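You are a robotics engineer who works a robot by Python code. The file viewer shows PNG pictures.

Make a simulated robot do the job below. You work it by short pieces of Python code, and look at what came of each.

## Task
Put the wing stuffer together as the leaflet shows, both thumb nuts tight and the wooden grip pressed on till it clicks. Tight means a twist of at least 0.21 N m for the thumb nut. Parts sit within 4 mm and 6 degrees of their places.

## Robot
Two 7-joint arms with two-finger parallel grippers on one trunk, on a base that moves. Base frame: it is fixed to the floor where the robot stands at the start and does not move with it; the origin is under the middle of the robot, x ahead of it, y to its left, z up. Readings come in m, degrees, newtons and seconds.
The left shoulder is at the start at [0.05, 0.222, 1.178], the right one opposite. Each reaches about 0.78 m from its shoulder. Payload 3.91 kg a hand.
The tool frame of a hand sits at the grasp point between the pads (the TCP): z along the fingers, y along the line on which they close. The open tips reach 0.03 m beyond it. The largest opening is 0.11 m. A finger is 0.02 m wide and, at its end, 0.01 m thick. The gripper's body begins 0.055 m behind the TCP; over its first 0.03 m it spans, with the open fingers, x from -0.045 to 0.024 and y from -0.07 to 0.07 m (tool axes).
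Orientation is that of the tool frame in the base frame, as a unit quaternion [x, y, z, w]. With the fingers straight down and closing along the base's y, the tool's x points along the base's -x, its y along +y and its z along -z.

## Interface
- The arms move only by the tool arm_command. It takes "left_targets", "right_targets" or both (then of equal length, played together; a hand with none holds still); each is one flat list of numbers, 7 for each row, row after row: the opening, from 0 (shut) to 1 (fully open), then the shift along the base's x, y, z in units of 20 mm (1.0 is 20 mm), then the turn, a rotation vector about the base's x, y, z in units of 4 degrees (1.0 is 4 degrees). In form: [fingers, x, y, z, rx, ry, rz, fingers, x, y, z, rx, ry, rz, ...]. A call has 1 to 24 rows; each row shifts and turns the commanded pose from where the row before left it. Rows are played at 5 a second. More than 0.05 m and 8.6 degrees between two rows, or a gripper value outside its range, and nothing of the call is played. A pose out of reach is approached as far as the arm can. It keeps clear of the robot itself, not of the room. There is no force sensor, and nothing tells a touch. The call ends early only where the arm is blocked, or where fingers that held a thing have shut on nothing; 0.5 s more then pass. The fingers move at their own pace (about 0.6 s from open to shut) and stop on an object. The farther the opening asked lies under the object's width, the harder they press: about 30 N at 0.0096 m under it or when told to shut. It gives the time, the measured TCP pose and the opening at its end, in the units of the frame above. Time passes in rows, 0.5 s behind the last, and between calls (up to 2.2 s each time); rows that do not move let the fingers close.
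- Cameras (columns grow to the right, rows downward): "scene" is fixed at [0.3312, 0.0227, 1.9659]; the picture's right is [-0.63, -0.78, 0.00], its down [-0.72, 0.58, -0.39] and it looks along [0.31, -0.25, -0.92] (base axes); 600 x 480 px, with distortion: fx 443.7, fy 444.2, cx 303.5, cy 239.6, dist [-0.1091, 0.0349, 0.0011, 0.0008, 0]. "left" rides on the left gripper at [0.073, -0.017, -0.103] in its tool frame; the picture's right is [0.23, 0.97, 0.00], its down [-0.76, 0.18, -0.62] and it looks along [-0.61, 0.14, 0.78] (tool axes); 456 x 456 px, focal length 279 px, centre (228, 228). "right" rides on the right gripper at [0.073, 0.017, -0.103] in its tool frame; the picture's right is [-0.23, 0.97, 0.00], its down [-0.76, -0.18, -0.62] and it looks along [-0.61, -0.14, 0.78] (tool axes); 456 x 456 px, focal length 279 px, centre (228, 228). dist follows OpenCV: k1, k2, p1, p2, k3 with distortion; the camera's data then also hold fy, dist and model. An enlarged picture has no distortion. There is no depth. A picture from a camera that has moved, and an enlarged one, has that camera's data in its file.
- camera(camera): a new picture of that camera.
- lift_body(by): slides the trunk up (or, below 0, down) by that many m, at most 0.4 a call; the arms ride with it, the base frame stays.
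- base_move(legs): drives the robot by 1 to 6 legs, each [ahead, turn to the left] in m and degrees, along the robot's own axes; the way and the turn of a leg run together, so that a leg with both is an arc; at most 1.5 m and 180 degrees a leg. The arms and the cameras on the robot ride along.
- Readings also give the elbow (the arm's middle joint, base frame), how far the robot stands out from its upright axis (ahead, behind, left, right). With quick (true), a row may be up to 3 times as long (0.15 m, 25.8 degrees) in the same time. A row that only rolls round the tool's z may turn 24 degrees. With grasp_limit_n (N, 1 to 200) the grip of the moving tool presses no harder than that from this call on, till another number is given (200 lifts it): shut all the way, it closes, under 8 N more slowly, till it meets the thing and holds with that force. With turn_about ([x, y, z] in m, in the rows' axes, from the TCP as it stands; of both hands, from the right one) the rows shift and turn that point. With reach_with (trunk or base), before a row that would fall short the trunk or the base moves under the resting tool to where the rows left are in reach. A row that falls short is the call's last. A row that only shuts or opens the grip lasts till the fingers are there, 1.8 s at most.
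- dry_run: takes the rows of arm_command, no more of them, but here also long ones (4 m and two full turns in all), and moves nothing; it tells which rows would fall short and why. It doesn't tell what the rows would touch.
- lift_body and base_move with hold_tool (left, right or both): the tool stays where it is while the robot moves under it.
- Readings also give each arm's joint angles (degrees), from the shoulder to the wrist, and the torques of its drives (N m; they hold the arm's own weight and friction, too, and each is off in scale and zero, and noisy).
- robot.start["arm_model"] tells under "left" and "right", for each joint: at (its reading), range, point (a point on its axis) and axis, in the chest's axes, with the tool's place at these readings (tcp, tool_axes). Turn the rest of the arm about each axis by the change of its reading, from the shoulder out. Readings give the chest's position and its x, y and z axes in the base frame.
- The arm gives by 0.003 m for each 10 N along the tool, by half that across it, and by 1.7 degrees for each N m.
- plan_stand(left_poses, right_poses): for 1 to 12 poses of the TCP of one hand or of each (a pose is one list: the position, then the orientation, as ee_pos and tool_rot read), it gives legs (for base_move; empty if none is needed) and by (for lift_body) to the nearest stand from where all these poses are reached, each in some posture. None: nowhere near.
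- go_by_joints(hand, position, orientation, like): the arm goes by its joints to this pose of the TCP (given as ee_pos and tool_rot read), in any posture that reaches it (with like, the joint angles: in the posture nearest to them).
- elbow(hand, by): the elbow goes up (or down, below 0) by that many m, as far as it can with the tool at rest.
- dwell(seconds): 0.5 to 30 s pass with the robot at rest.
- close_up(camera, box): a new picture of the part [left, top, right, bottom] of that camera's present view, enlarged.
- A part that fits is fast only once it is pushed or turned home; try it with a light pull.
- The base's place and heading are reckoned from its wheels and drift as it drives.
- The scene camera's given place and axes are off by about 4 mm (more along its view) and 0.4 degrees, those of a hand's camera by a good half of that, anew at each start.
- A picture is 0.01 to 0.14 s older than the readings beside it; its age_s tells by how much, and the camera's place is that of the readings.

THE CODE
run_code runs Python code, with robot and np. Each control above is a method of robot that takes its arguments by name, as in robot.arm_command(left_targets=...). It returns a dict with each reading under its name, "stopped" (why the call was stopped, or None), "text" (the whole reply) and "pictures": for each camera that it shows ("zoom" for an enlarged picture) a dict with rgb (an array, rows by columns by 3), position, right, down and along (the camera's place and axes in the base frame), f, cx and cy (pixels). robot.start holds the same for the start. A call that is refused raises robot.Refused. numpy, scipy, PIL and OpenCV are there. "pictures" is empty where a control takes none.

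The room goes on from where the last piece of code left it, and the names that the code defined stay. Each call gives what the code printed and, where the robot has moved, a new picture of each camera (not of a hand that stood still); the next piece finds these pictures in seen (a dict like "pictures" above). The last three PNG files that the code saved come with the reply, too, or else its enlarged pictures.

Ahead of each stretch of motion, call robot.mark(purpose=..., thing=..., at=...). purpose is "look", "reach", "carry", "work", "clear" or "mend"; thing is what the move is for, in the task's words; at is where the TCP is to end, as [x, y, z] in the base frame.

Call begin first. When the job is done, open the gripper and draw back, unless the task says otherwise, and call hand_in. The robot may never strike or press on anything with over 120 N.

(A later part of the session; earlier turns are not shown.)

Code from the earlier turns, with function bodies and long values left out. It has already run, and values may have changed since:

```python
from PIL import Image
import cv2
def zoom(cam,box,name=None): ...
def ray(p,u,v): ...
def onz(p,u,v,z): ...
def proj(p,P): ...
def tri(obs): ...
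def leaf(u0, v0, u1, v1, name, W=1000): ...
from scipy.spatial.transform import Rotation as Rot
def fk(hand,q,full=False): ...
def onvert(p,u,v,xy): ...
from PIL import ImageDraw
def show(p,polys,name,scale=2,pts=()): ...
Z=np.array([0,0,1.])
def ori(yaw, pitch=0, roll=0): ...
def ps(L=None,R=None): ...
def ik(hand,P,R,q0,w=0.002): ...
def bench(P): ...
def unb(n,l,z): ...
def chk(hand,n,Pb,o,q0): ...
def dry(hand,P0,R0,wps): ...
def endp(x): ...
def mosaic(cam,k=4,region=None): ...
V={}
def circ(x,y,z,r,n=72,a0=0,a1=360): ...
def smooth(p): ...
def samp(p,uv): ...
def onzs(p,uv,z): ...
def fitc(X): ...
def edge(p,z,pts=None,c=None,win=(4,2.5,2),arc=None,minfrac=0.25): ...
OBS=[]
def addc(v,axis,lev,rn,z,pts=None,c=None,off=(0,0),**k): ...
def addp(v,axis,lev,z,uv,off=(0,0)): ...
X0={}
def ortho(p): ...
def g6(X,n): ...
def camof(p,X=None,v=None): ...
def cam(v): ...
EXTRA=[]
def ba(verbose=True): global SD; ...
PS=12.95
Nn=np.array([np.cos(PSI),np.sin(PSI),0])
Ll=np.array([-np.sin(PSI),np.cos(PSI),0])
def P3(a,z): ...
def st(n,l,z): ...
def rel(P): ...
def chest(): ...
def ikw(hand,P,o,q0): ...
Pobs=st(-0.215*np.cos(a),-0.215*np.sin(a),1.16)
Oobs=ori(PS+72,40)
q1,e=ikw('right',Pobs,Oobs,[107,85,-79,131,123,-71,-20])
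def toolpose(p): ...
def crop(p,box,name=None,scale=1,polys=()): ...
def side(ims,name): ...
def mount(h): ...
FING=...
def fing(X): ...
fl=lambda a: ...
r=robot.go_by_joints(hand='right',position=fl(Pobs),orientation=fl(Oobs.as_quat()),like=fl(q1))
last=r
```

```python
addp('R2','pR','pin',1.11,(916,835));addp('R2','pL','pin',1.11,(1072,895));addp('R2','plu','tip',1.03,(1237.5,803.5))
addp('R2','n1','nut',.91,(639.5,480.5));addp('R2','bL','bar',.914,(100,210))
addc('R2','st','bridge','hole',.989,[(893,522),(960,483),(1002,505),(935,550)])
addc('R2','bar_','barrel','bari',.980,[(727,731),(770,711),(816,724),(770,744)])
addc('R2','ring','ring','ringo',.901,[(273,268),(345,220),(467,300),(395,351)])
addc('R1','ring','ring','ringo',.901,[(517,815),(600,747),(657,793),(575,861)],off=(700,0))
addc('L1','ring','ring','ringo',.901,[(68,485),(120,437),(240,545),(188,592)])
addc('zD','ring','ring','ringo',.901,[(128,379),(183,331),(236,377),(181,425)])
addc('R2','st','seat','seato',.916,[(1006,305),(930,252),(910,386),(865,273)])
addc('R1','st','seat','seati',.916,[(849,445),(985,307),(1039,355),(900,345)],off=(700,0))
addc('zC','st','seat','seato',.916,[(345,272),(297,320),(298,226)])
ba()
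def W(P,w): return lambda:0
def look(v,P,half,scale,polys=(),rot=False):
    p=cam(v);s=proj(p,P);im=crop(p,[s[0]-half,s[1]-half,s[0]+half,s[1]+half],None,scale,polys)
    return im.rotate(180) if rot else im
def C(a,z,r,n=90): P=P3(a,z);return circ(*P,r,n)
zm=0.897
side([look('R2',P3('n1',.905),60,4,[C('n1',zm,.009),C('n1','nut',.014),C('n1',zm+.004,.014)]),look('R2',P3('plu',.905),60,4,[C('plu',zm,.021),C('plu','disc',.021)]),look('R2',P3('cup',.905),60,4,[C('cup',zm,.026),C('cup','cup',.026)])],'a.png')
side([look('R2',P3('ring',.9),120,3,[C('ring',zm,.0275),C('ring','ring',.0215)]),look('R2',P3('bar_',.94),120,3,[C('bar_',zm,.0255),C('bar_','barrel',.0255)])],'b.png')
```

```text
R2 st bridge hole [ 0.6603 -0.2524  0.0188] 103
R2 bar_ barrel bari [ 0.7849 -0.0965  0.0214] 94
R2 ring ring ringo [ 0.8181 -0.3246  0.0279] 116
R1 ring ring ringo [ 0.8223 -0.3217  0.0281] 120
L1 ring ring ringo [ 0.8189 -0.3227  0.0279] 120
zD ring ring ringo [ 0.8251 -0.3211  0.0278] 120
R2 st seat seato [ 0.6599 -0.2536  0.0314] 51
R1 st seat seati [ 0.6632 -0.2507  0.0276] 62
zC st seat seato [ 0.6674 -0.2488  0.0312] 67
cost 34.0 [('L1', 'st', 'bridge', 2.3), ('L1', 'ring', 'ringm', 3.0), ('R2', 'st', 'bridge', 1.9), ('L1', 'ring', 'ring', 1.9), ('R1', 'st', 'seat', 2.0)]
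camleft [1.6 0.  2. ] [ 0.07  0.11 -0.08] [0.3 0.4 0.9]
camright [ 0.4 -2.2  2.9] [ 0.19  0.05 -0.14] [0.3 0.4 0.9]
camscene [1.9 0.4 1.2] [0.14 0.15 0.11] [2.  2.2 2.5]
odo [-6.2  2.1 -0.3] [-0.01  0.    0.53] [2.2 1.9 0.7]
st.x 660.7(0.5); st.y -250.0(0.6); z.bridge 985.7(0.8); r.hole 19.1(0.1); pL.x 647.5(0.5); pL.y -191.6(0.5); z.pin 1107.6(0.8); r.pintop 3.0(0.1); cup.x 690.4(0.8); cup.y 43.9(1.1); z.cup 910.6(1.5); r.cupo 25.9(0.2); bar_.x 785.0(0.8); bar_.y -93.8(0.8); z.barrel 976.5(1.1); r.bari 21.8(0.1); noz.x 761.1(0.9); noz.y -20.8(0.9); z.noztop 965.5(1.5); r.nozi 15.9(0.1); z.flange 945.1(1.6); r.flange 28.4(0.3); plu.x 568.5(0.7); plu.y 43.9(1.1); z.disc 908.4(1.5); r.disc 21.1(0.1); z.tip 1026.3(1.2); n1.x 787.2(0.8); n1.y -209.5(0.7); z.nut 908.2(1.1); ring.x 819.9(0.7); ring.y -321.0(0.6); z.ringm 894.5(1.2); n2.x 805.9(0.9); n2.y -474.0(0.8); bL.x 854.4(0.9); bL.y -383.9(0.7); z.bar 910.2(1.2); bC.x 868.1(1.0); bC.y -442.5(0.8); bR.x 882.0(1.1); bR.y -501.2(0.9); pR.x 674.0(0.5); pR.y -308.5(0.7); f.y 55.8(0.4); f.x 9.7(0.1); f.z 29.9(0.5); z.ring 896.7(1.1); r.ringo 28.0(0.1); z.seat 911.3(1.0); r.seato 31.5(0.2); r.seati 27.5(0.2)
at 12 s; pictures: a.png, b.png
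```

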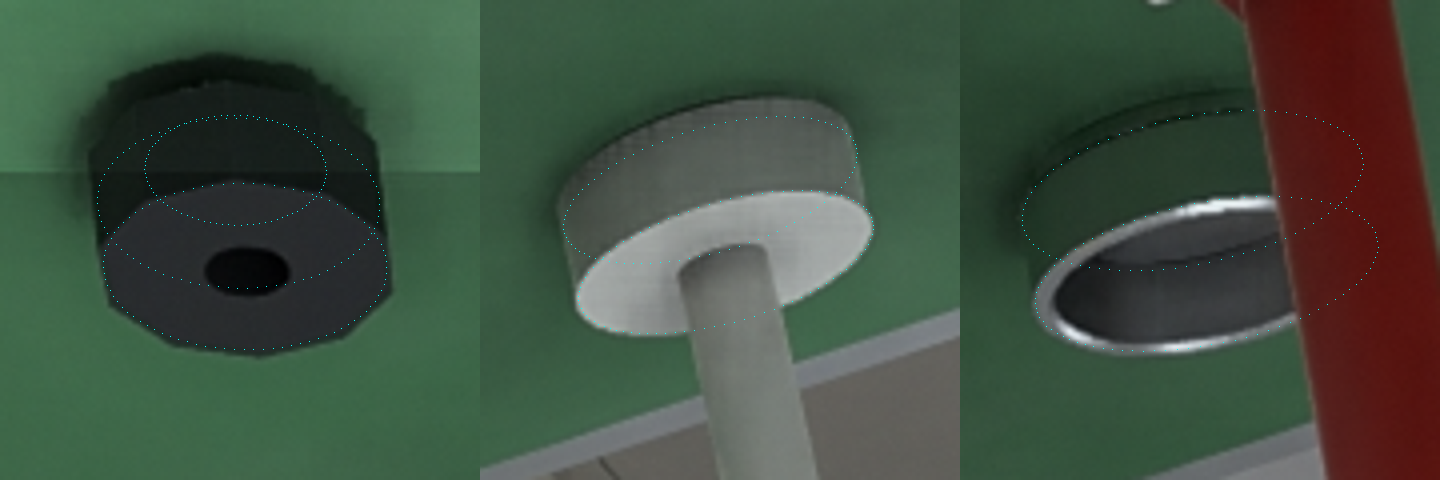

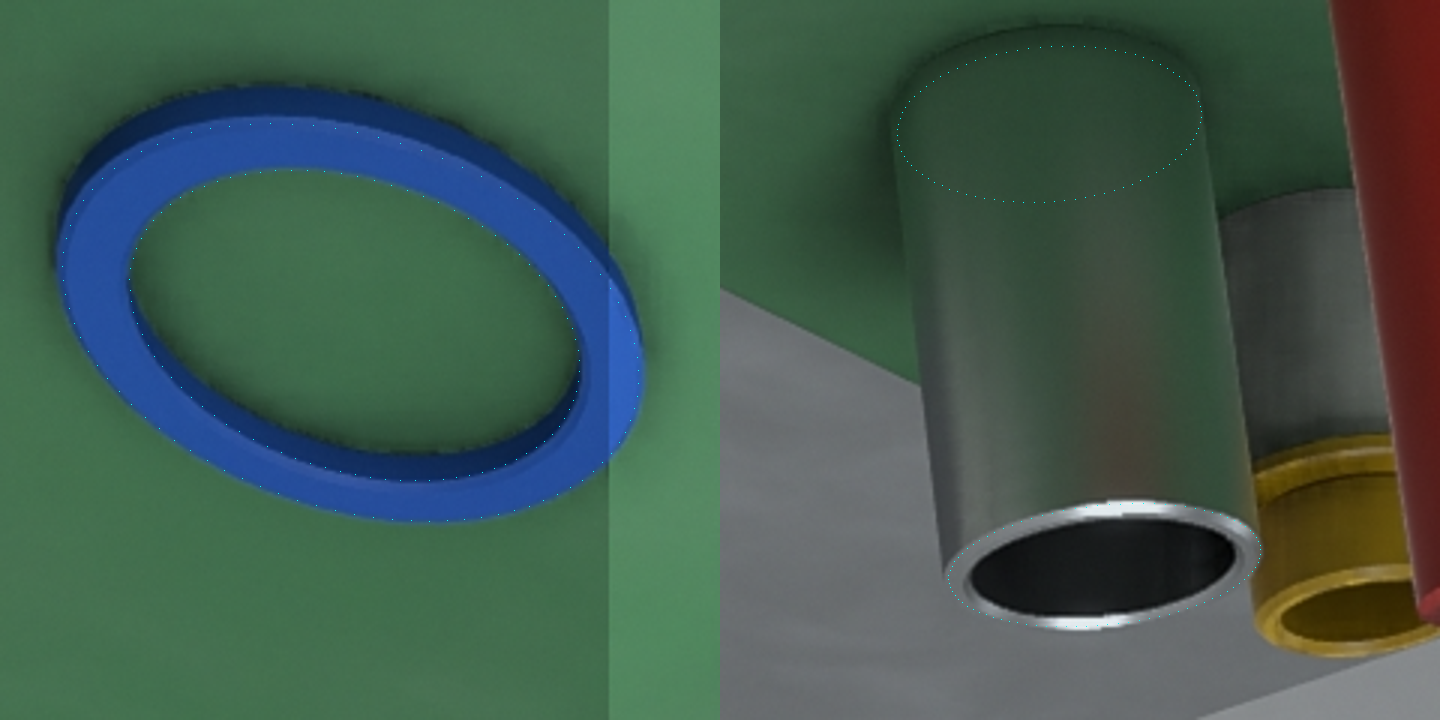

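```python
OBS[:]=[o for o in OBS if o[2]!='ringm'];X0.pop('z.ringm')
def arcnear(v,a,half=60):
    d=cam(v)['position']-P3(a,0);m=np.degrees(np.arctan2(d[1],d[0]));return (m-half,m+half)
addc('R2','ring','mat','ringo',.892,c=[*P3('ring',0)[:2],.028],arc=arcnear('R2','ring',70),win=(3,2))
addc('R2','plu','mat','disc',.892,c=[*P3('plu',0)[:2],.021],arc=arcnear('R2','plu',70),win=(3,2))
ba(['z.'])
from scipy.interpolate import PchipInterpolator
CMD={'left':(np.array(last['left_ee_pos']),Rot.from_quat(last['left_tool_rot']),1.0),'right':(Pobs.copy(),Oobs,1.0)}
def path(hand,wps,v=0.04,w=7.5,ease=(3,3),start=None):
    P0,R0_,g0=start or CMD[hand];Rs=Rot.from_euler('z',PS,degrees=True)
    Y=[np.r_[Rs.inv().apply(P0),0,0,0,g0]]
    for P,R,g in wps: Y.append(np.r_[Rs.inv().apply(P),(R*R0_.inv()).as_rotvec(),g])
    Y=np.array(Y);met=lambda D:np.maximum(np.maximum(np.linalg.norm(D[:,:3],axis=1)/v,np.degrees(np.linalg.norm(D[:,3:6],axis=1))/w),1e-6)
    t=np.r_[0,np.cumsum(np.sqrt(met(np.diff(Y,axis=0))))];f=PchipInterpolator(t,Y);tt=np.linspace(0,t[-1],600)
    s=np.r_[0,np.cumsum(met(np.diff(f(tt),axis=0)))]
    n=1
    while True:
        k=np.arange(1,n+1);sp=np.minimum(1,np.minimum(k/ease[0],(n+1-k)/ease[1]))
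        if sp.sum()>=s[-1]: break
        n+=1
    y=f(np.interp(np.cumsum(sp)/sp.sum()*s[-1],s,tt))
    return [(Rs.apply(a[:3]),Rot.from_rotvec(a[3:6])*R0_,float(np.clip(a[6],0,1))) for a in y]
def rowsof(start,ps_):
    P,R,_=start;o=[]
    for p,r,g in ps_:
        o+=[g,*fl((p-P)/0.02),*fl(np.degrees((r*R.inv()).as_rotvec())/4)];P,R=p,r
    return o
def meas(h): return np.array(last[h+'_ee_pos']),Rot.from_quat(last[h+'_tool_rot'])
def report(h):
    P,R=meas(h);Rs=Rot.from_euler('z',-PS,degrees=True)
    print(h,'t',last['t'],'rel',(rel(P)*1000).round(1),'err mm',(Rs.apply(P-CMD[h][0])*1000).round(1),'deg',np.degrees(Rs.apply((R*CMD[h][1].inv()).as_rotvec())).round(2),'open',last[h+'_opening'],'\n  q',last[h+'_joint angles'],'tq',last[h+'_joint torques'],'elbow',last[h+'_elbow'],'chest',last['chest position'])
def play(left=None,right=None,quiet=False,**kw):
    global last
    T={h:list(p) for h,p in (('left',left),('right',right)) if p};n=max(map(len,T.values()))
    for h in T: T[h]+=[T[h][-1]]*(n-len(T[h]))
    for i in range(0,n,24):
        r=robot.arm_command(**{h+'_targets':rowsof(CMD[h],T[h][i:i+24]) for h in T},**kw);last=r
        for h in T: CMD[h]=T[h][i:i+24][-1]
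        if r['stopped']: print('STOPPED',r['text']);break
    if not quiet:
        for h in T: report(h)
    return r['stopped']
def dryp(hand,ps_): return robot.dry_run(**{hand+'_targets':rowsof(CMD[hand],ps_[:24])})['text']
# clearance model
def boxpts(x,y,z,d=0.008):
    g=[np.linspace(a,b,max(2,int((b-a)/d)+2)) for a,b in (x,y,z)];return np.stack(np.meshgrid(*g),-1).reshape(-1,3)
def handpts(hand,g):
    o=g*0.055;m=mount(hand);M=ortho(m)
    fin=np.r_[boxpts((-.01,.01),(o,o+.011),(0.01,.03),.004),boxpts((-.012,.012),(o,o+.018),(-.055,.01),.004)]
    return {'finger':np.r_[fin,fin*[1,-1,1]],'body':np.r_[boxpts((-.025,.025),(-.073,.073),(-.125,-.055)),boxpts((-.047,-.02),(-.03,.03),(-.125,-.06))],
      'cam':m['position']+boxpts((-.017,.017),(-.017,.017),(-.035,.002))@M.T}
ZM=0.892
OB={'postL':('pL',.008,ZM,1.108),'postR':('pR',.008,ZM,1.108),'bridge':('st',.033,.977,.986),'plu':('plu',.006,ZM,1.027),'plud':('plu',.021,ZM,.909),'noz':('noz',.0285,ZM,.966),'barrel':('bar_',.026,ZM,.977)}
def dcyl(P,o):
    c=P3(o[0],0);dr=np.linalg.norm(P[:,:2]-c[:2],axis=1)-o[1];dz=np.maximum(o[2]-P[:,2],P[:,2]-o[3])
    return np.where((dr<0)&(dz<0),np.maximum(dr,dz),np.hypot(np.maximum(dr,0),np.maximum(dz,0)))
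def clear(hand,ps_,held=None,thr=0.03,gw=None):
    q=np.array(last[hand+'_joint angles']);c,Rc=chest();best={};qs=[]
    for i,(P,R,g) in enumerate(ps_):
        q,e=ikw(hand,P,R,q);qs.append(q);pts=[Rc.apply(p)+c for p in fk(hand,q,True)[2]]
        parts={k:(P+R.apply(v),0) for k,v in handpts(hand,max(g,gw or 0)).items()}
        if held is not None: parts['held']=(P+R.apply(held),0)
        parts['fore']=(np.linspace(pts[3],pts[5],20),.045);parts['wrist']=(np.linspace(pts[5],pts[6],3),.056)
        for k,(X,rad) in parts.items():
            ds={n:dcyl(X,o).min()-rad for n,o in OB.items()};ds['mat']=X[:,2].min()-rad-ZM
            d=X-P3('st',0);ds['plate']=np.linalg.norm(np.maximum(np.c_[np.abs(d@Nn)-.072,np.abs(d@Ll)-.092,d[:,2]-.908],0),axis=1).min()-rad
            for n,d in ds.items():
                if d<best.get((k,n),(thr,))[0]: best[(k,n)]=(d,i)
        if e>0.05: print('ik',i,round(e,2))
    qs=np.array(qs);print(len(ps_),'rows; q end',q.round(0),'min',qs.min(0).round(0),'max',qs.max(0).round(0),'elbow',pts[3].round(3));print({'%s-%s'%k:(round(v[0]*1000),v[1]) for k,v in best.items()})
Ocup=ori(58,50)
def tcpfor(Pt,R,tool): return np.array(Pt)-R.apply(tool)
Gcup=tcpfor(P3('cup',ZM+.0207),Ocup,[0,0,.018]);g70=0.070/0.11
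Hcup=Gcup+0.03*Z-Ocup.apply([0,0,0.025])
p1=path('left',[(Hcup,Ocup,g70)]);clear('left',p1);print(dryp('left',p1))
clear('left',p1+path('left',[(Gcup,Ocup,g70)],v=.015,start=p1[-1]))
```

```text
R2 ring mat ringo [ 0.8206 -0.3201  0.028 ] 114
R2 plu mat disc [0.5683 0.0484 0.021 ] 116
cost 29.8 [('L1', 'st', 'bridge', 2.5), ('R2', 'pL', 'pin', 2.0), ('R2', 'st', 'bridge', 2.0), ('R1', 'st', 'seat', 2.0)]
camleft [1.7 0.1 2.3] [ 0.1   0.05 -0.08] [0.3 0.4 0.9]
camright [ 0.5 -2.1  3.2] [ 0.24  0.04 -0.18] [0.3 0.4 0.9]
camscene [2.2 0.1 1. ] [0.15 0.15 0.13] [2.1 2.2 2.5]
odo [-6.6  2.7 -0.4] [-0.01  0.    0.52] [2.1 1.9 0.7]
z.bridge 985.4(0.8); z.pin 1107.3(0.7); z.cup 909.5(1.4); z.barrel 975.9(1.0); noz.x 761.6(0.9); noz.y -20.8(0.9); z.noztop 964.5(1.3); z.flange 944.1(1.4); z.disc 907.3(1.3); z.tip 1025.4(1.0); z.nut 908.0(1.1); z.bar 910.2(1.2); z.ring 896.5(1.1); z.seat 910.9(1.0); z.mat 893.1(1.1)
11 rows; q end [  94.   36. -112.  119. -136.  104.  -51.] min [  94.   30. -112.   99. -136.  100. -105.] max [112.  39. -79. 122. -69. 108. -51.] elbow [0.482 0.14  1.186]
{'finger-noz': (13, 10), 'body-plu': (25, 10)}
every row is in reach
17 rows; q end [  89.   36. -116.  113. -142.   98.  -50.] min [  89.   30. -116.   99. -142.   98. -105.] max [112.  39. -79. 122. -69. 108. -50.] elbow [0.481 0.141 1.165]
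{'finger-noz': (13, 16), 'body-plu': (25, 13), 'finger-mat': (5, 16), 'body-noz': (9, 16), 'cam-mat': (23, 16)}
at 12 s; pictures: scene
```

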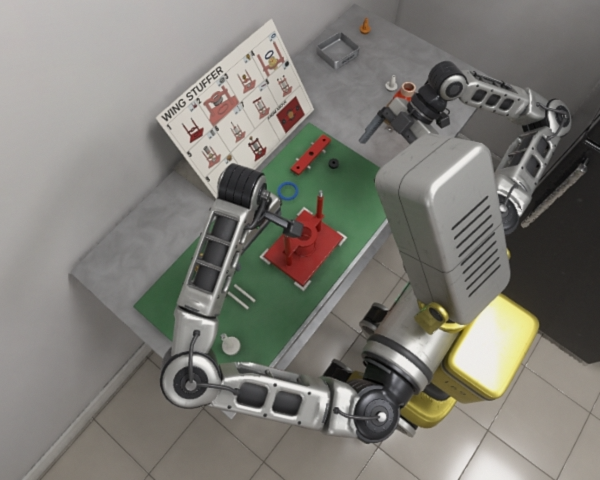

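```python
Ocup=ori(55,50)
Gcup=tcpfor(P3('cup',ZM+.0207),Ocup,[0,0,.018]);Hcup=Gcup+0.03*Z-Ocup.apply([0,0,0.025])
p1=path('left',[(Hcup,Ocup,g70)]);clear('left',p1)
robot.mark(purpose='reach',thing='cup',at=fl(Gcup))
play(left=p1)
```

```text
11 rows; q end [  93.   38. -111.  121. -138.  102.  -53.] min [  93.   30. -111.   99. -138.   99. -105.] max [112.  40. -79. 124. -69. 108. -53.] elbow [0.475 0.147 1.184]
{'finger-noz': (15, 10), 'body-plu': (21, 10)}
left t 14.8 rel [ 70.6 259.3 969.4] err mm [-0.2  1.5 -0.9] deg [ 0.23 -0.06 -0.22] open 0.0702 
  q [99.2, 35.6, -118.6, 120.9, -134.9, 98.5, -49.2] tq [13.78, 0.1, 5.77, -1.01, -0.64, 0.21, -0.05] elbow [0.4807, 0.1405, 1.2085] chest [0.2843, -0.3048, 1.1773]
at 15 s; pictures: scene, left
```

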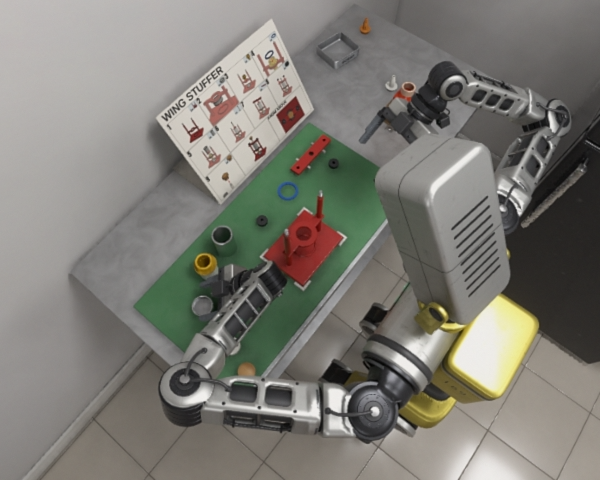

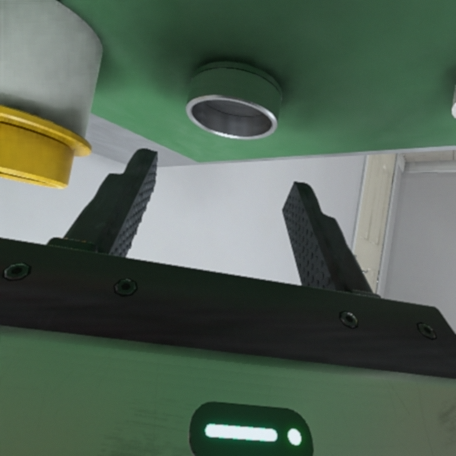

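```python
V['L2']=mosaic('left',4,[0,0,342,228])
addc('L2','cup','cup','cupo',.9095,[(186*4,108*4),(222*4,94*4),(278*4,124*4),(245*4,139.5*4)],win=(5,3,2))
ba(['cup','z.'])
p=cam('L2')
crop(p,[0,0,1368,912],'a.png',1,[C('cup','cup',.026,200),C('cup','mat',.026,200),C('noz','flange',.0284,300),C('noz',X0['z.flange']-.004,.0284,300),C('noz','noztop',.02,300),C('noz','mat',.025,300)])
```

```text
L2 cup cup cupo [0.6925 0.0451 0.0275] 32
cost 32.6 [('L1', 'st', 'bridge', 2.6), ('R2', 'pL', 'pin', 2.1), ('R2', 'st', 'bridge', 2.0), ('R1', 'st', 'seat', 1.9), ('L2', 'cup', 'cup', 1.8)]
camleft [1.7 0.1 2.4] [ 0.13  0.05 -0.1 ] [0.3 0.4 0.7]
camright [ 0.3 -2.2  3.4] [ 0.23  0.08 -0.18] [0.3 0.4 0.8]
camscene [1.9 0.9 2.5] [0.15 0.15 0.06] [2.  2.1 2.2]
odo [-6.4  1.9 -0.3] [-0.01 -0.    0.48] [2.1 1.8 0.7]
z.bridge 985.9(0.7); z.pin 1107.5(0.7); cup.x 690.1(0.6); cup.y 43.0(0.9); z.cup 910.7(0.8); r.cupo 25.9(0.1); z.barrel 976.5(0.8); noz.x 760.8(0.8); noz.y -21.5(0.8); z.noztop 965.3(1.1); z.flange 944.9(1.2); z.disc 908.3(0.9); z.tip 1026.1(0.8); z.nut 908.6(1.0); z.bar 910.8(1.0); z.ring 897.2(0.9); z.seat 911.5(0.8); z.mat 893.8(0.9)
at 15 s; pictures: a.png
```

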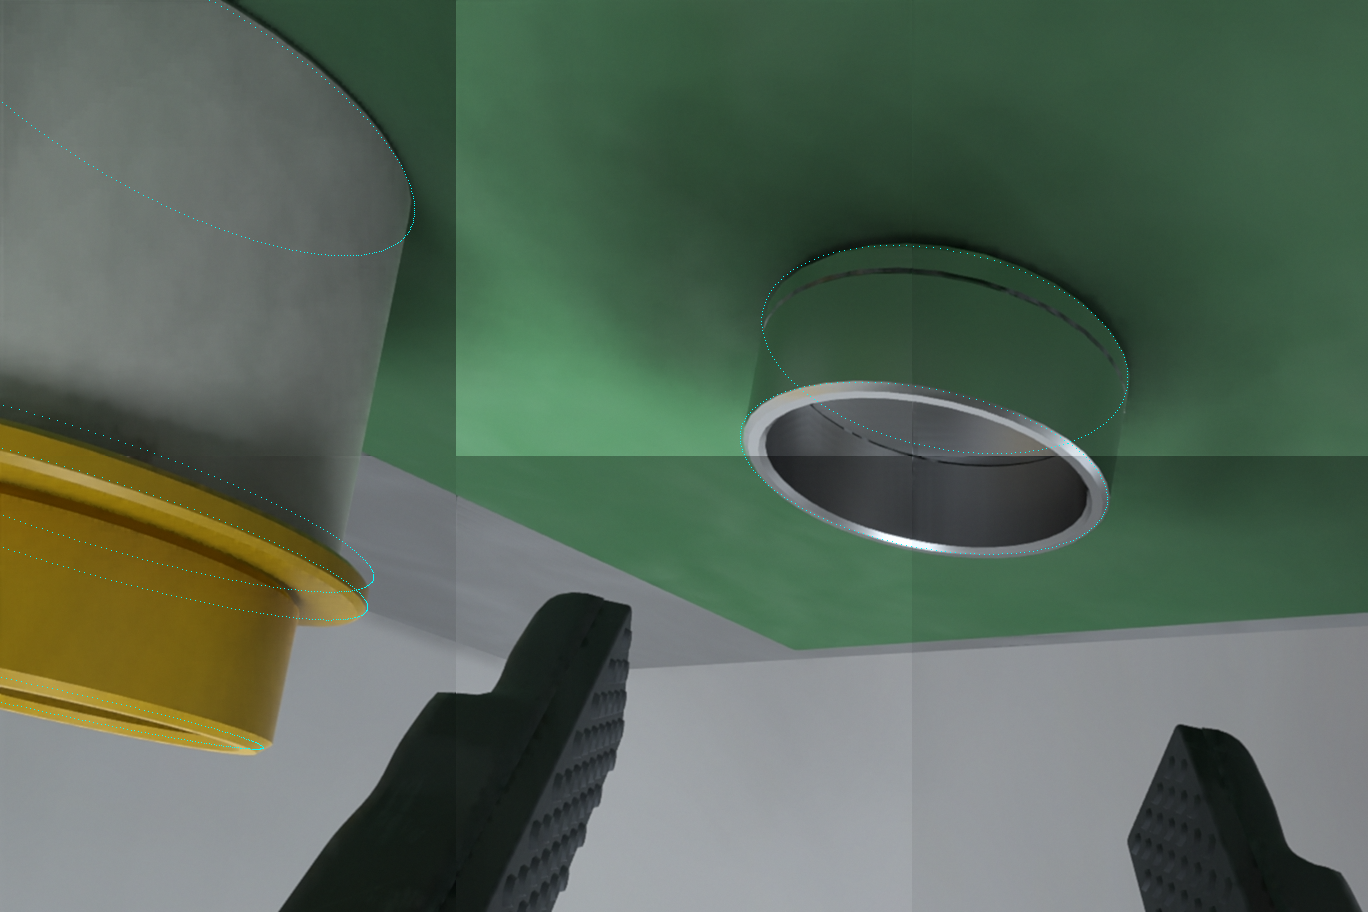

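```python
ZM=0.893
def sync(h,a=0.5):
    P,R=meas(h);p,r,g=CMD[h];CMD[h]=(p+a*(P-p),Rot.from_rotvec(a*(R*r.inv()).as_rotvec())*r,g)
def grip(ps_,g,n=1): return ps_+[(ps_[-1][0],ps_[-1][1],g)]*n
sync('left',0.6)
Gcup=tcpfor(P3('cup',ZM+.0207),Ocup,[0,0,.018])
p=path('left',[(Gcup,Ocup,g70)],v=.022,ease=(2,3))
play(left=grip(p,0.0),grasp_limit_n=25)
```

```text
left t 16.8 rel [ 84.5 269.6 924.7] err mm [ 0.1 -0.4 -0.6] deg [ 0.02  0.15 -0.18] open 0.0502 
  q [94.1, 34.9, -122.0, 115.1, -140.6, 93.4, -48.3] tq [14.23, 0.51, 5.79, -0.56, -0.72, 0.3, -0.05] elbow [0.4811, 0.1389, 1.1849] chest [0.2844, -0.3049, 1.1773]
at 17 s; pictures: scene, left
```

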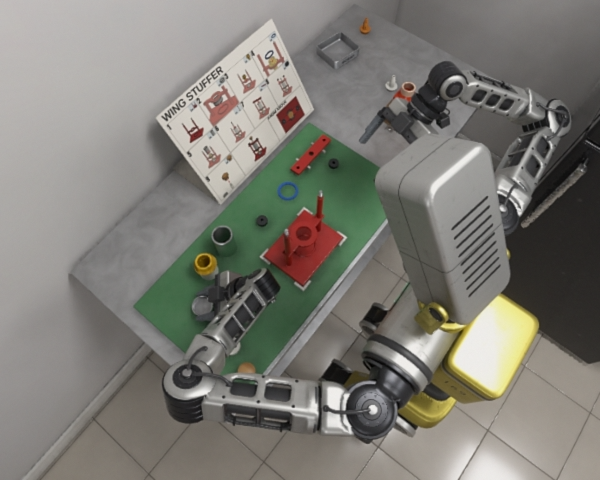

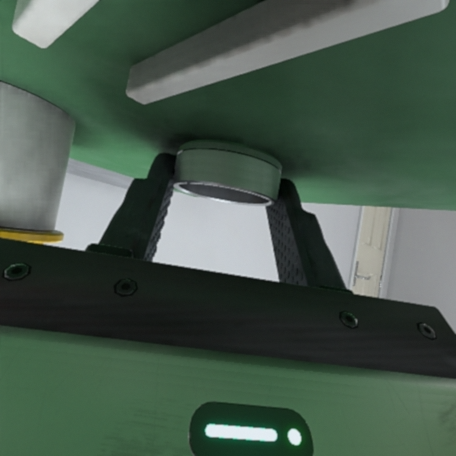

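```python
def cylpts(c,r,h,R,P):
    X=np.concatenate([circ(c[0],c[1],c[2]+z,r,24) for z in np.linspace(0,h,5)]);return R.inv().apply(X-P)
P,R,_=CMD['left'];cupT=R.inv().apply(P3('cup',ZM)-P);held=cylpts(P3('cup',ZM),.026,.018,R,P)
def wp(Pt,R,T,g=0.): return (tcpfor(Pt,R,T),R,g)
Os=ori(PS,50)
w=[wp(st(.088,.272,.917),ori(53,50),cupT),wp(st(.02,.19,.925),ori(28,50),cupT),wp(st(-.045,.085,.923),ori(14,50),cupT),wp(st(-.043,.025,.921),Os,cupT),wp(st(-.02,.002,.920),Os,cupT),wp(st(0,0,.918),Os,cupT)]
p=path('left',w,v=.028,ease=(3,6));clear('left',p,held,gw=.47);print(dryp('left',p))
```

```text
17 rows; q end [  90.   -0. -112.  120. -143.  100.  -55.] min [  89.   -2. -123.  117. -150.   94.  -55.] max [  99.   36. -112.  143. -139.  107.  -47.] elbow [ 0.571 -0.022  1.17 ]
{'finger-noz': (22, 1), 'finger-mat': (14, 0), 'body-plu': (19, 2), 'body-noz': (20, 0), 'held-mat': (9, 0), 'body-postL': (29, 6), 'finger-plate': (15, 16), 'held-plate': (10, 16), 'finger-postL': (8, 16), 'held-postL': (12, 10), 'finger-bridge': (3, 16), 'finger-postR': (8, 16), 'body-bridge': (18, 16), 'held-postR': (26, 16)}
every row is in reach
at 17 s; pictures: scene
```

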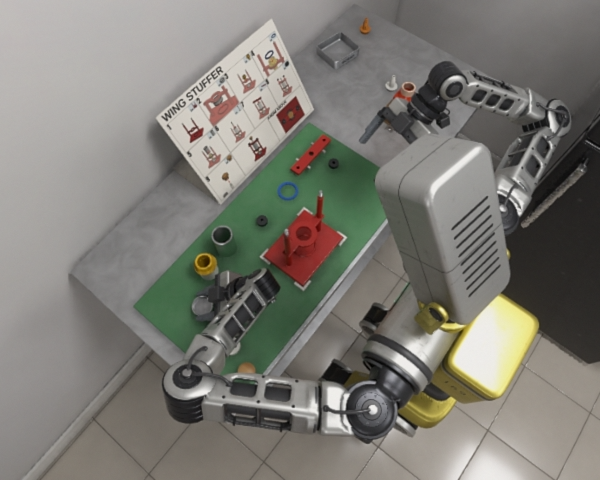

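```python
w=[wp(st(.088,.272,.917),ori(53,50),cupT),wp(st(.025,.18,.925),ori(27,50),cupT),wp(st(-.044,.083,.922),ori(14,50),cupT),wp(st(-.043,.025,.919),Os,cupT),wp(st(-.022,.002,.917),Os,cupT),wp(st(0,0,.9155),Os,cupT)]
p=path('left',w,v=.028,ease=(3,7));clear('left',p,held,gw=.47);d=dryp('left',p);print(d)
assert 'every' in d
robot.mark(purpose='carry',thing='cup',at=fl(p[-1][0]-0.007*Z))
play(left=p)
V['L3']=mosaic('left',4,[0,0,456,228]);V['R3']=dict(zoom('right',[190,40,300,150]),cam='right',pose='R2')
crop(cam('L3'),[100,300,1724,912],'a.png',1,[C('st','seat',.0315,200),C('st','seat',.0275,200),C('st',.9155,.026,200),C('st',.9155+.0175,.026,200),C('pL',.909,.007),C('pR',.909,.007)])
crop(camof(V['R3'],X0,'R2'),[0,0,456,456],'b.png',2,[C('st','seat',.0315,100),C('st',.9155+.0175,.026,100)])
```

```text
18 rows; q end [  90.   -0. -113.  120. -143.   99.  -55.] min [  89.   -2. -123.  117. -149.   94.  -55.] max [  99.   36. -112.  141. -139.  107.  -47.] elbow [ 0.571 -0.023  1.169]
{'finger-noz': (22, 1), 'finger-mat': (14, 0), 'body-plu': (20, 1), 'body-noz': (19, 0), 'held-mat': (9, 0), 'body-postL': (20, 6), 'finger-plate': (13, 17), 'finger-postL': (8, 17), 'held-plate': (7, 17), 'held-postL': (12, 11), 'finger-bridge': (5, 17), 'finger-postR': (8, 17), 'body-bridge': (16, 17), 'held-postR': (26, 17)}
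every row is in reach
left t 20.7 rel [-14.    0.6 946. ] err mm [-0.2  0.6 -1.8] deg [0.16 0.1  0.04] open 0.0502 
  q [101.0, -6.0, -119.7, 119.6, -135.5, 90.6, -45.3] tq [12.72, 2.82, 5.88, -0.64, -0.81, 0.25, -0.03] elbow [0.569, -0.0522, 1.2232] chest [0.2844, -0.3049, 1.1776]
at 21 s; pictures: scene, left, a.png, b.png
```

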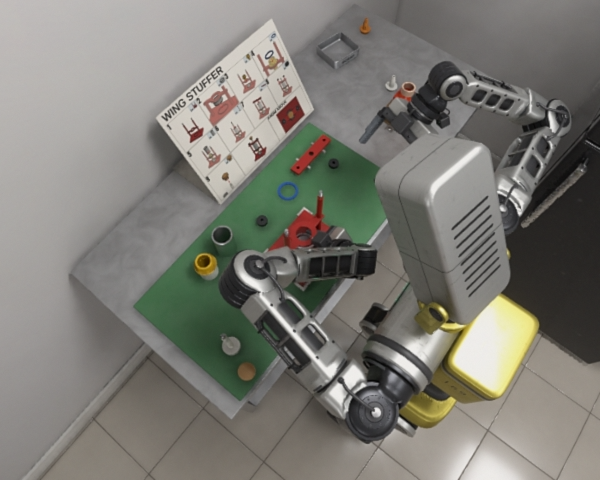

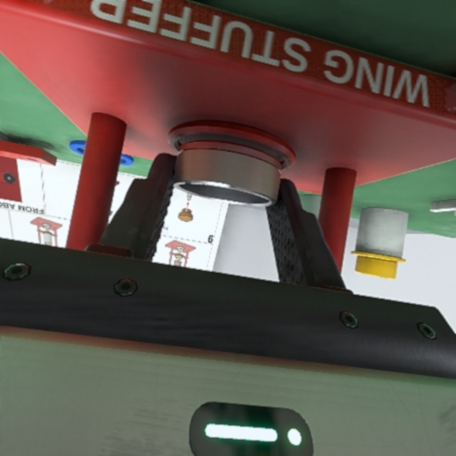

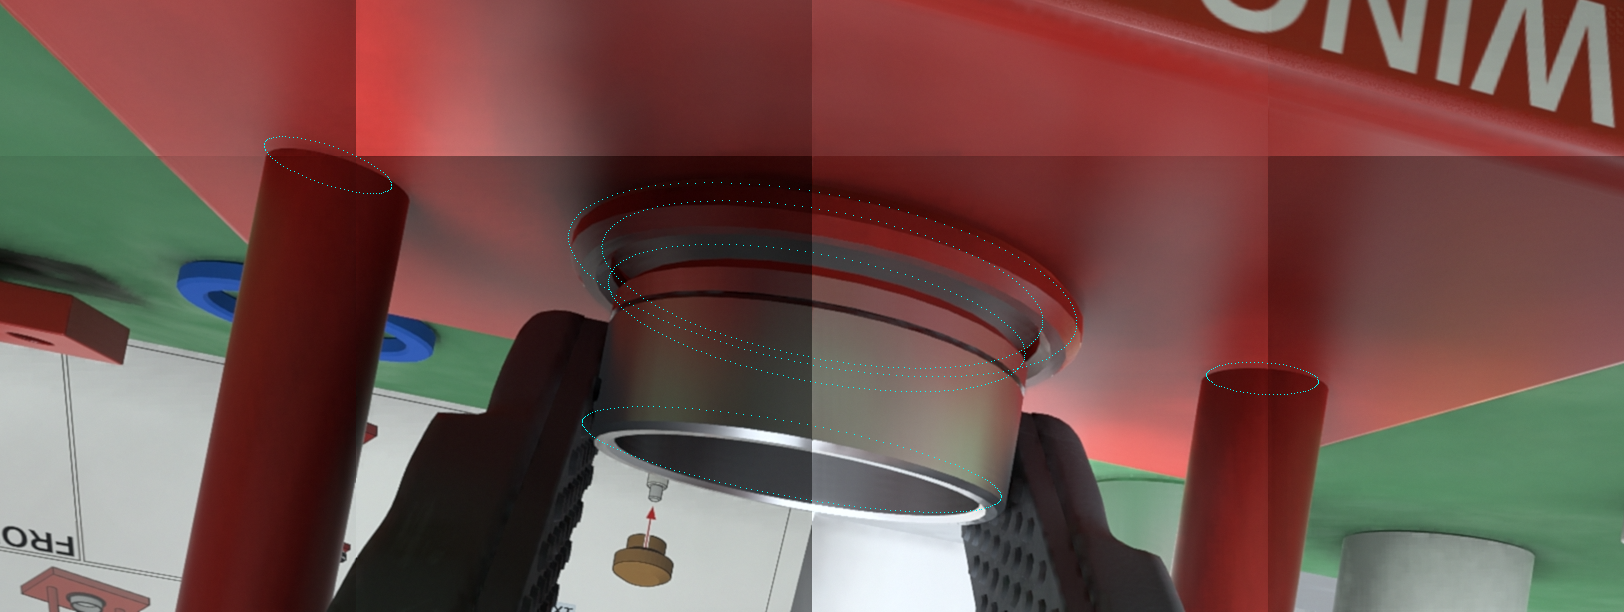

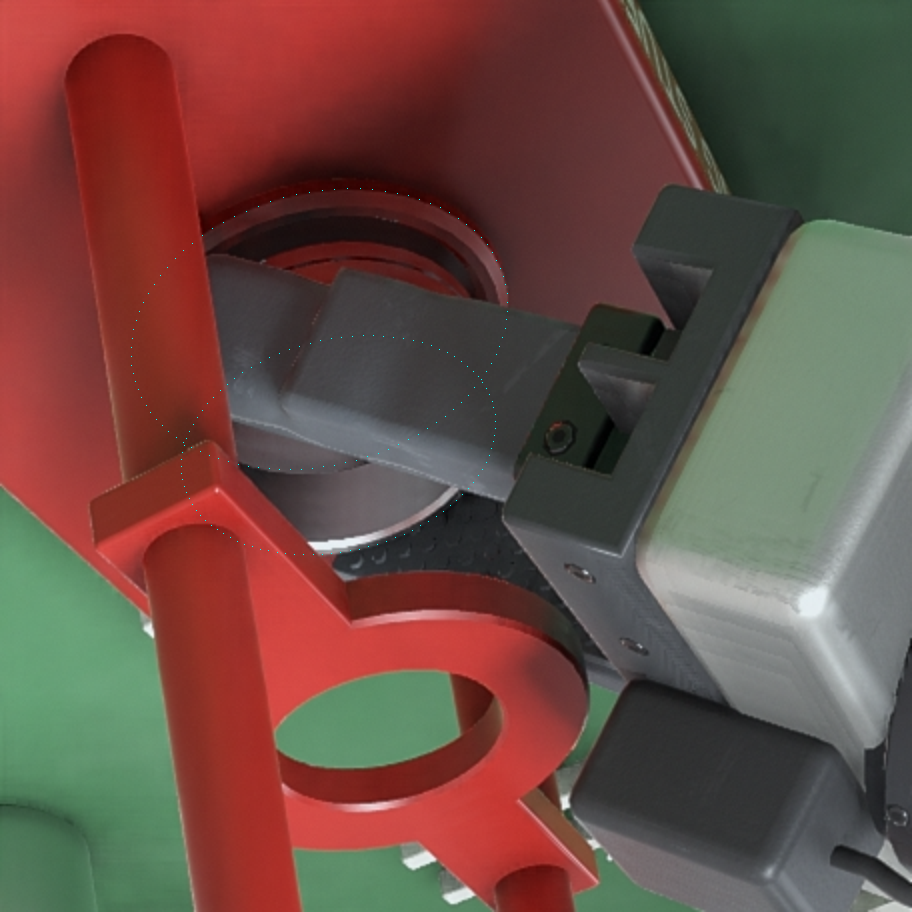

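```python
P,R,g=CMD['left']
play(left=[(P-0.004*Z,R,g),(P-0.0068*Z,R,g)])
zoom('left',[150,90,310,220],'a.png');
```

```text
left t 21.4 rel [-12.8  -0.2 942. ] err mm [ 1.  -0.2  1. ] deg [-0.09 -0.23 -0.06] open 0.0502 
  q [100.3, -6.5, -120.6, 119.3, -136.5, 90.7, -44.6] tq [8.93, 1.19, 3.0, -0.12, 0.29, -0.11, -0.02] elbow [0.5708, -0.0517, 1.2198] chest [0.2839, -0.305, 1.1777]
at 21 s; pictures: scene, left, a.png
```

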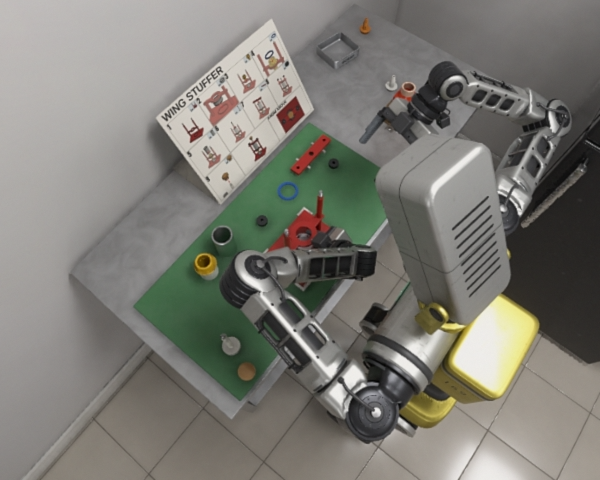

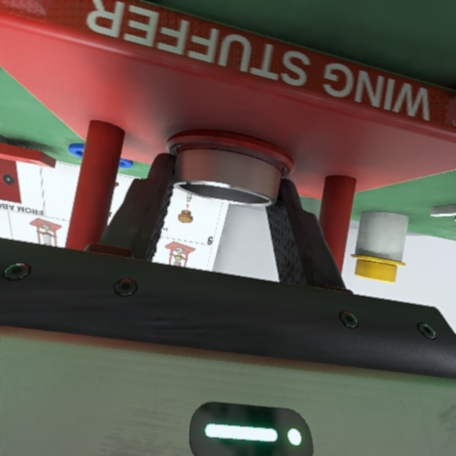

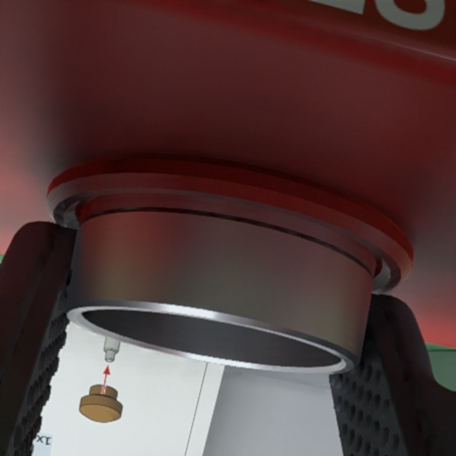

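```python
a=zoom('left',[155,110,231,186]);b=zoom('left',[231,120,307,196]);c=dict(zoom('right',[195,50,271,126]),cam='right')
side([Image.fromarray(a['rgb']).resize((760,760),Image.BICUBIC),Image.fromarray(b['rgb']).resize((760,760),Image.BICUBIC)],'a.png')
s=zoom('scene',[255,205,355,285])
side([Image.fromarray(c['rgb']).resize((912,912),Image.BICUBIC),Image.fromarray(s['rgb']).crop([150,100,450,400]).resize((900,900),Image.BICUBIC)],'b.png')
```

```text
at 21 s; pictures: a.png, b.png
```

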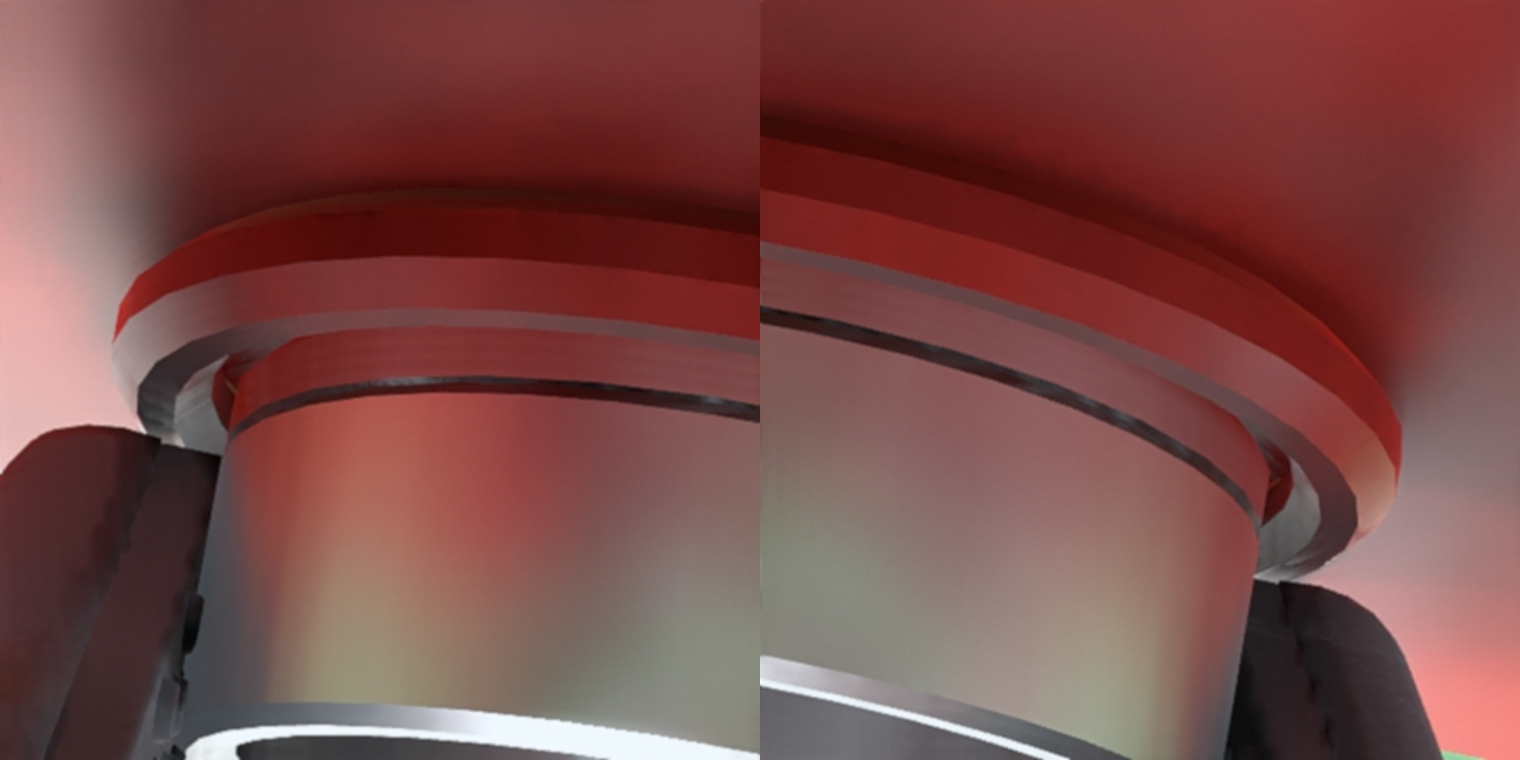

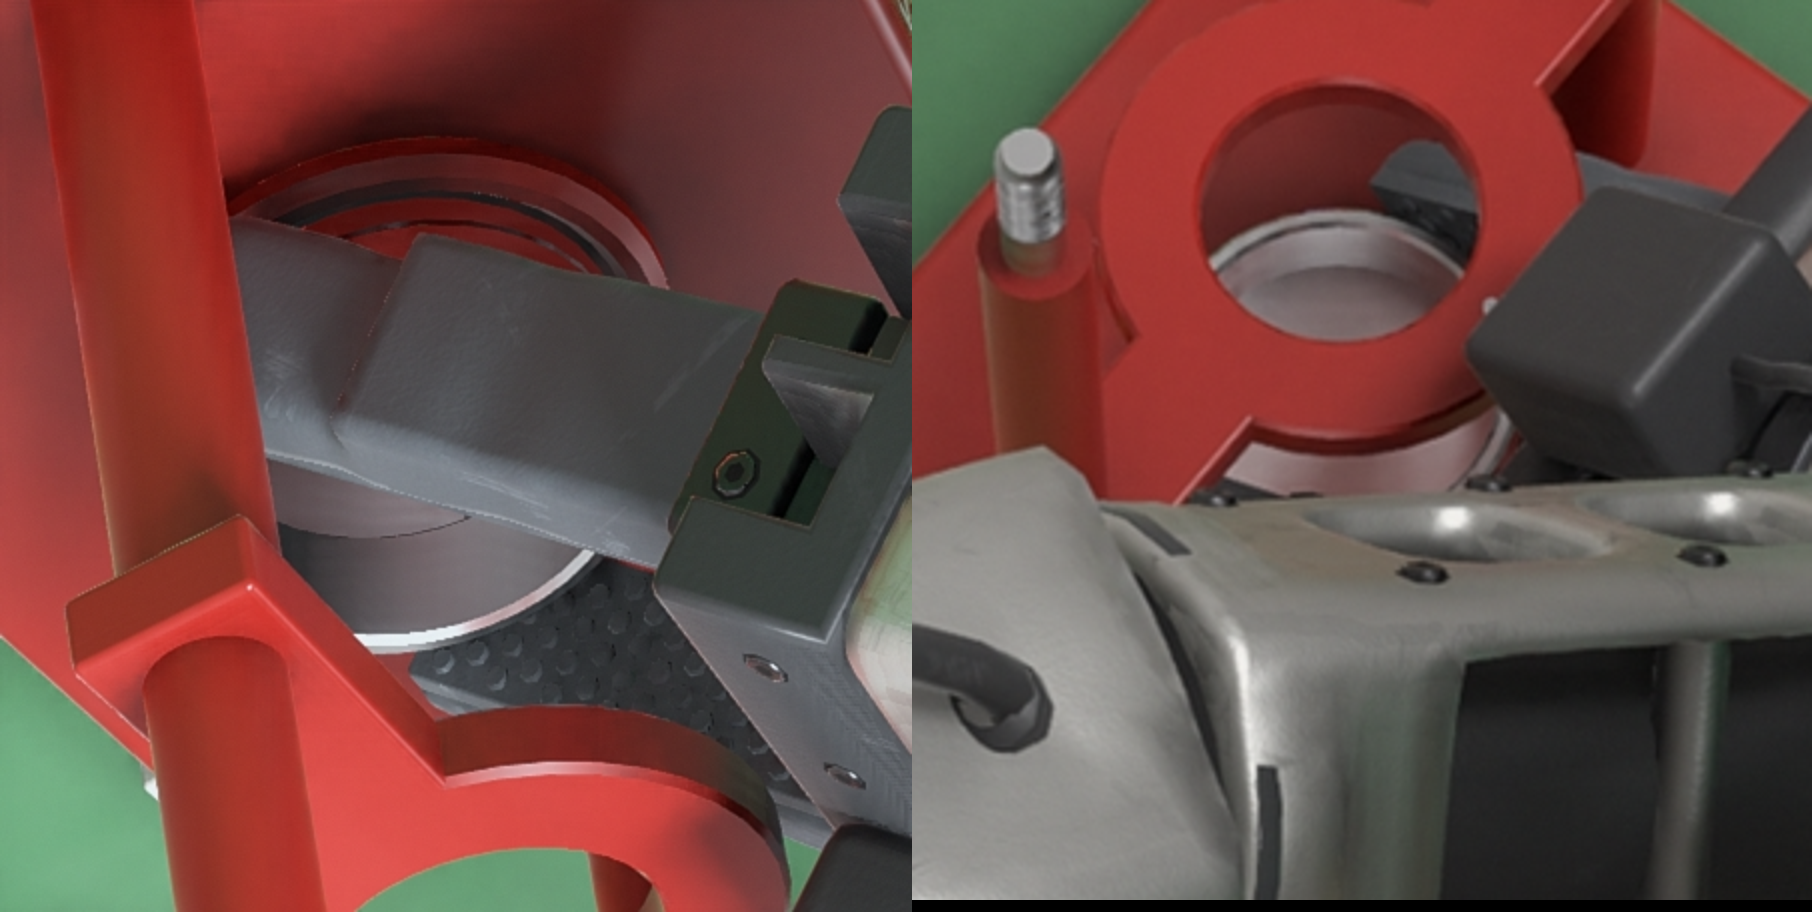

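```python
V['L4a']=dict(a,cam='left',pose='L4');V['L4b']=dict(b,cam='left',pose='L4');V['R4']=dict(c,pose='R4');V['S4']=dict(s,cam='scene')
V['L4']=dict(zoom('left',[150,90,310,220]),cam='left',pose='L4')
print(V['R4']['position'],V['R3']['position'],V['R2']['position'],V['L4']['position'],V['L3']['position'])
def addm(v,axis,lev,rn,z,r,pts,k=1,off=(0,0),like='st'):
    e=np.array(pts,float);e=(e-off)/k;n=max(1,int(60/len(e)));e=np.repeat(e,n,0)
    OBS[:]=[o for o in OBS if o[:4]!=(v,axis,lev,rn)]
    OBS.append((v,axis,lev,rn,e));X0.setdefault(axis+'.x',X0[like+'.x']);X0.setdefault(axis+'.y',X0[like+'.y']);X0.setdefault('z.'+lev,z);X0.setdefault('r.'+rn,r)
def rect(v,P,half=0.04,n=700,polys=()):
    p=cam(v);g=np.linspace(half,-half,n);X=P+g[:,None,None]*Nn+g[None,:,None]*Ll
    uv=proj(p,X.reshape(-1,3)).reshape(n,n,2).astype(np.float32)-.5
    im=Image.fromarray(cv2.remap(p['rgb'],uv[...,0],uv[...,1],cv2.INTER_CUBIC));d=ImageDraw.Draw(im)
    for r in polys:
        for t in np.linspace(0,2*np.pi,120): d.point((n/2-.5+r/half*n/2*np.cos(t),n/2-.5+r/half*n/2*np.sin(t)),fill='cyan')
    return im
addc('S4','st','bridge','hole',.986,c=[*P3('st',0)[:2],.0191],win=(3,2,2))
addc('L4','cup4','cup4','cupo',.930,[(66,314),(160,301),(359,362),(300,373),(130,347)],win=(3,2))
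addm('S4','cup4','cup4','cupo',.93,.026,[(1210,261),(1260,223),(1338,207),(1400,220),(1465,268)],3,(912-450,-300))
addm('R4','cup4','cup4','cupo',.93,.026,[(380,653),(440,647),(500,630),(550,602),(598,556)],2)
k=760/456
addm('L4a','st','crest','crest',.9145,.029,[(136,398),(175,362),(270,323),(430,310),(600,318),(755,338)],k)
addm('L4b','st','crest','crest',.9145,.029,[(765,242),(900,267),(1050,308),(1200,368),(1300,430),(1357,500)],k,(760,0))
addm('R4','st','crest','crest',.9145,.029,[(270,212),(340,183),(440,171),(520,183),(590,222),(640,278)],2)
ba(['cup4','crest','st.'])
print(rel(P3('cup4','cup4')))
side([rect('R4',P3('st','crest'),polys=[X0['r.crest']]),rect('L4',P3('st','crest'),polys=[X0['r.crest']])],'a.png')
```

```text
[ 0.614  -0.5846  1.1917] [ 0.6134 -0.586   1.1894] [ 0.6136 -0.586   1.1894] [ 0.5277 -0.2986  0.951 ] [ 0.5281 -0.2976  0.9571]
S4 st bridge hole [ 0.6607 -0.2504  0.019 ] 103
L4 cup4 cup4 cupo [ 0.6609 -0.254   0.0287] 23
cost 53.1 [('L1', 'st', 'bridge', 2.8), ('R2', 'pL', 'pin', 2.2), ('R2', 'st', 'bridge', 1.9), ('L2', 'cup', 'cup', 1.9), ('S4', 'cup4', 'cup4', 2.1), ('L4a', 'st', 'crest', 4.1), ('L4b', 'st', 'crest', 2.3)]
camleft [1.6 0.3 2.6] [ 0.2   0.08 -0.  ] [0.3 0.4 0.7]
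camright [ 0.3 -2.1  3.6] [ 0.26  0.09 -0.14] [0.3 0.4 0.7]
camscene [2.1 0.8 2. ] [0.13 0.16 0.09] [2.  2.1 2. ]
odo [-5.8  2.4 -0.2] [-0.01 -0.01  0.48] [2.1 1.7 0.7]
st.x 660.7(0.4); st.y -250.2(0.4); cup4.x 660.8(0.5); cup4.y -249.2(0.5); z.cup4 929.4(0.5); z.crest 913.9(0.5); r.crest 30.3(0.2)
[0.0003 0.0009 0.9294]
at 21 s; pictures: a.png
```

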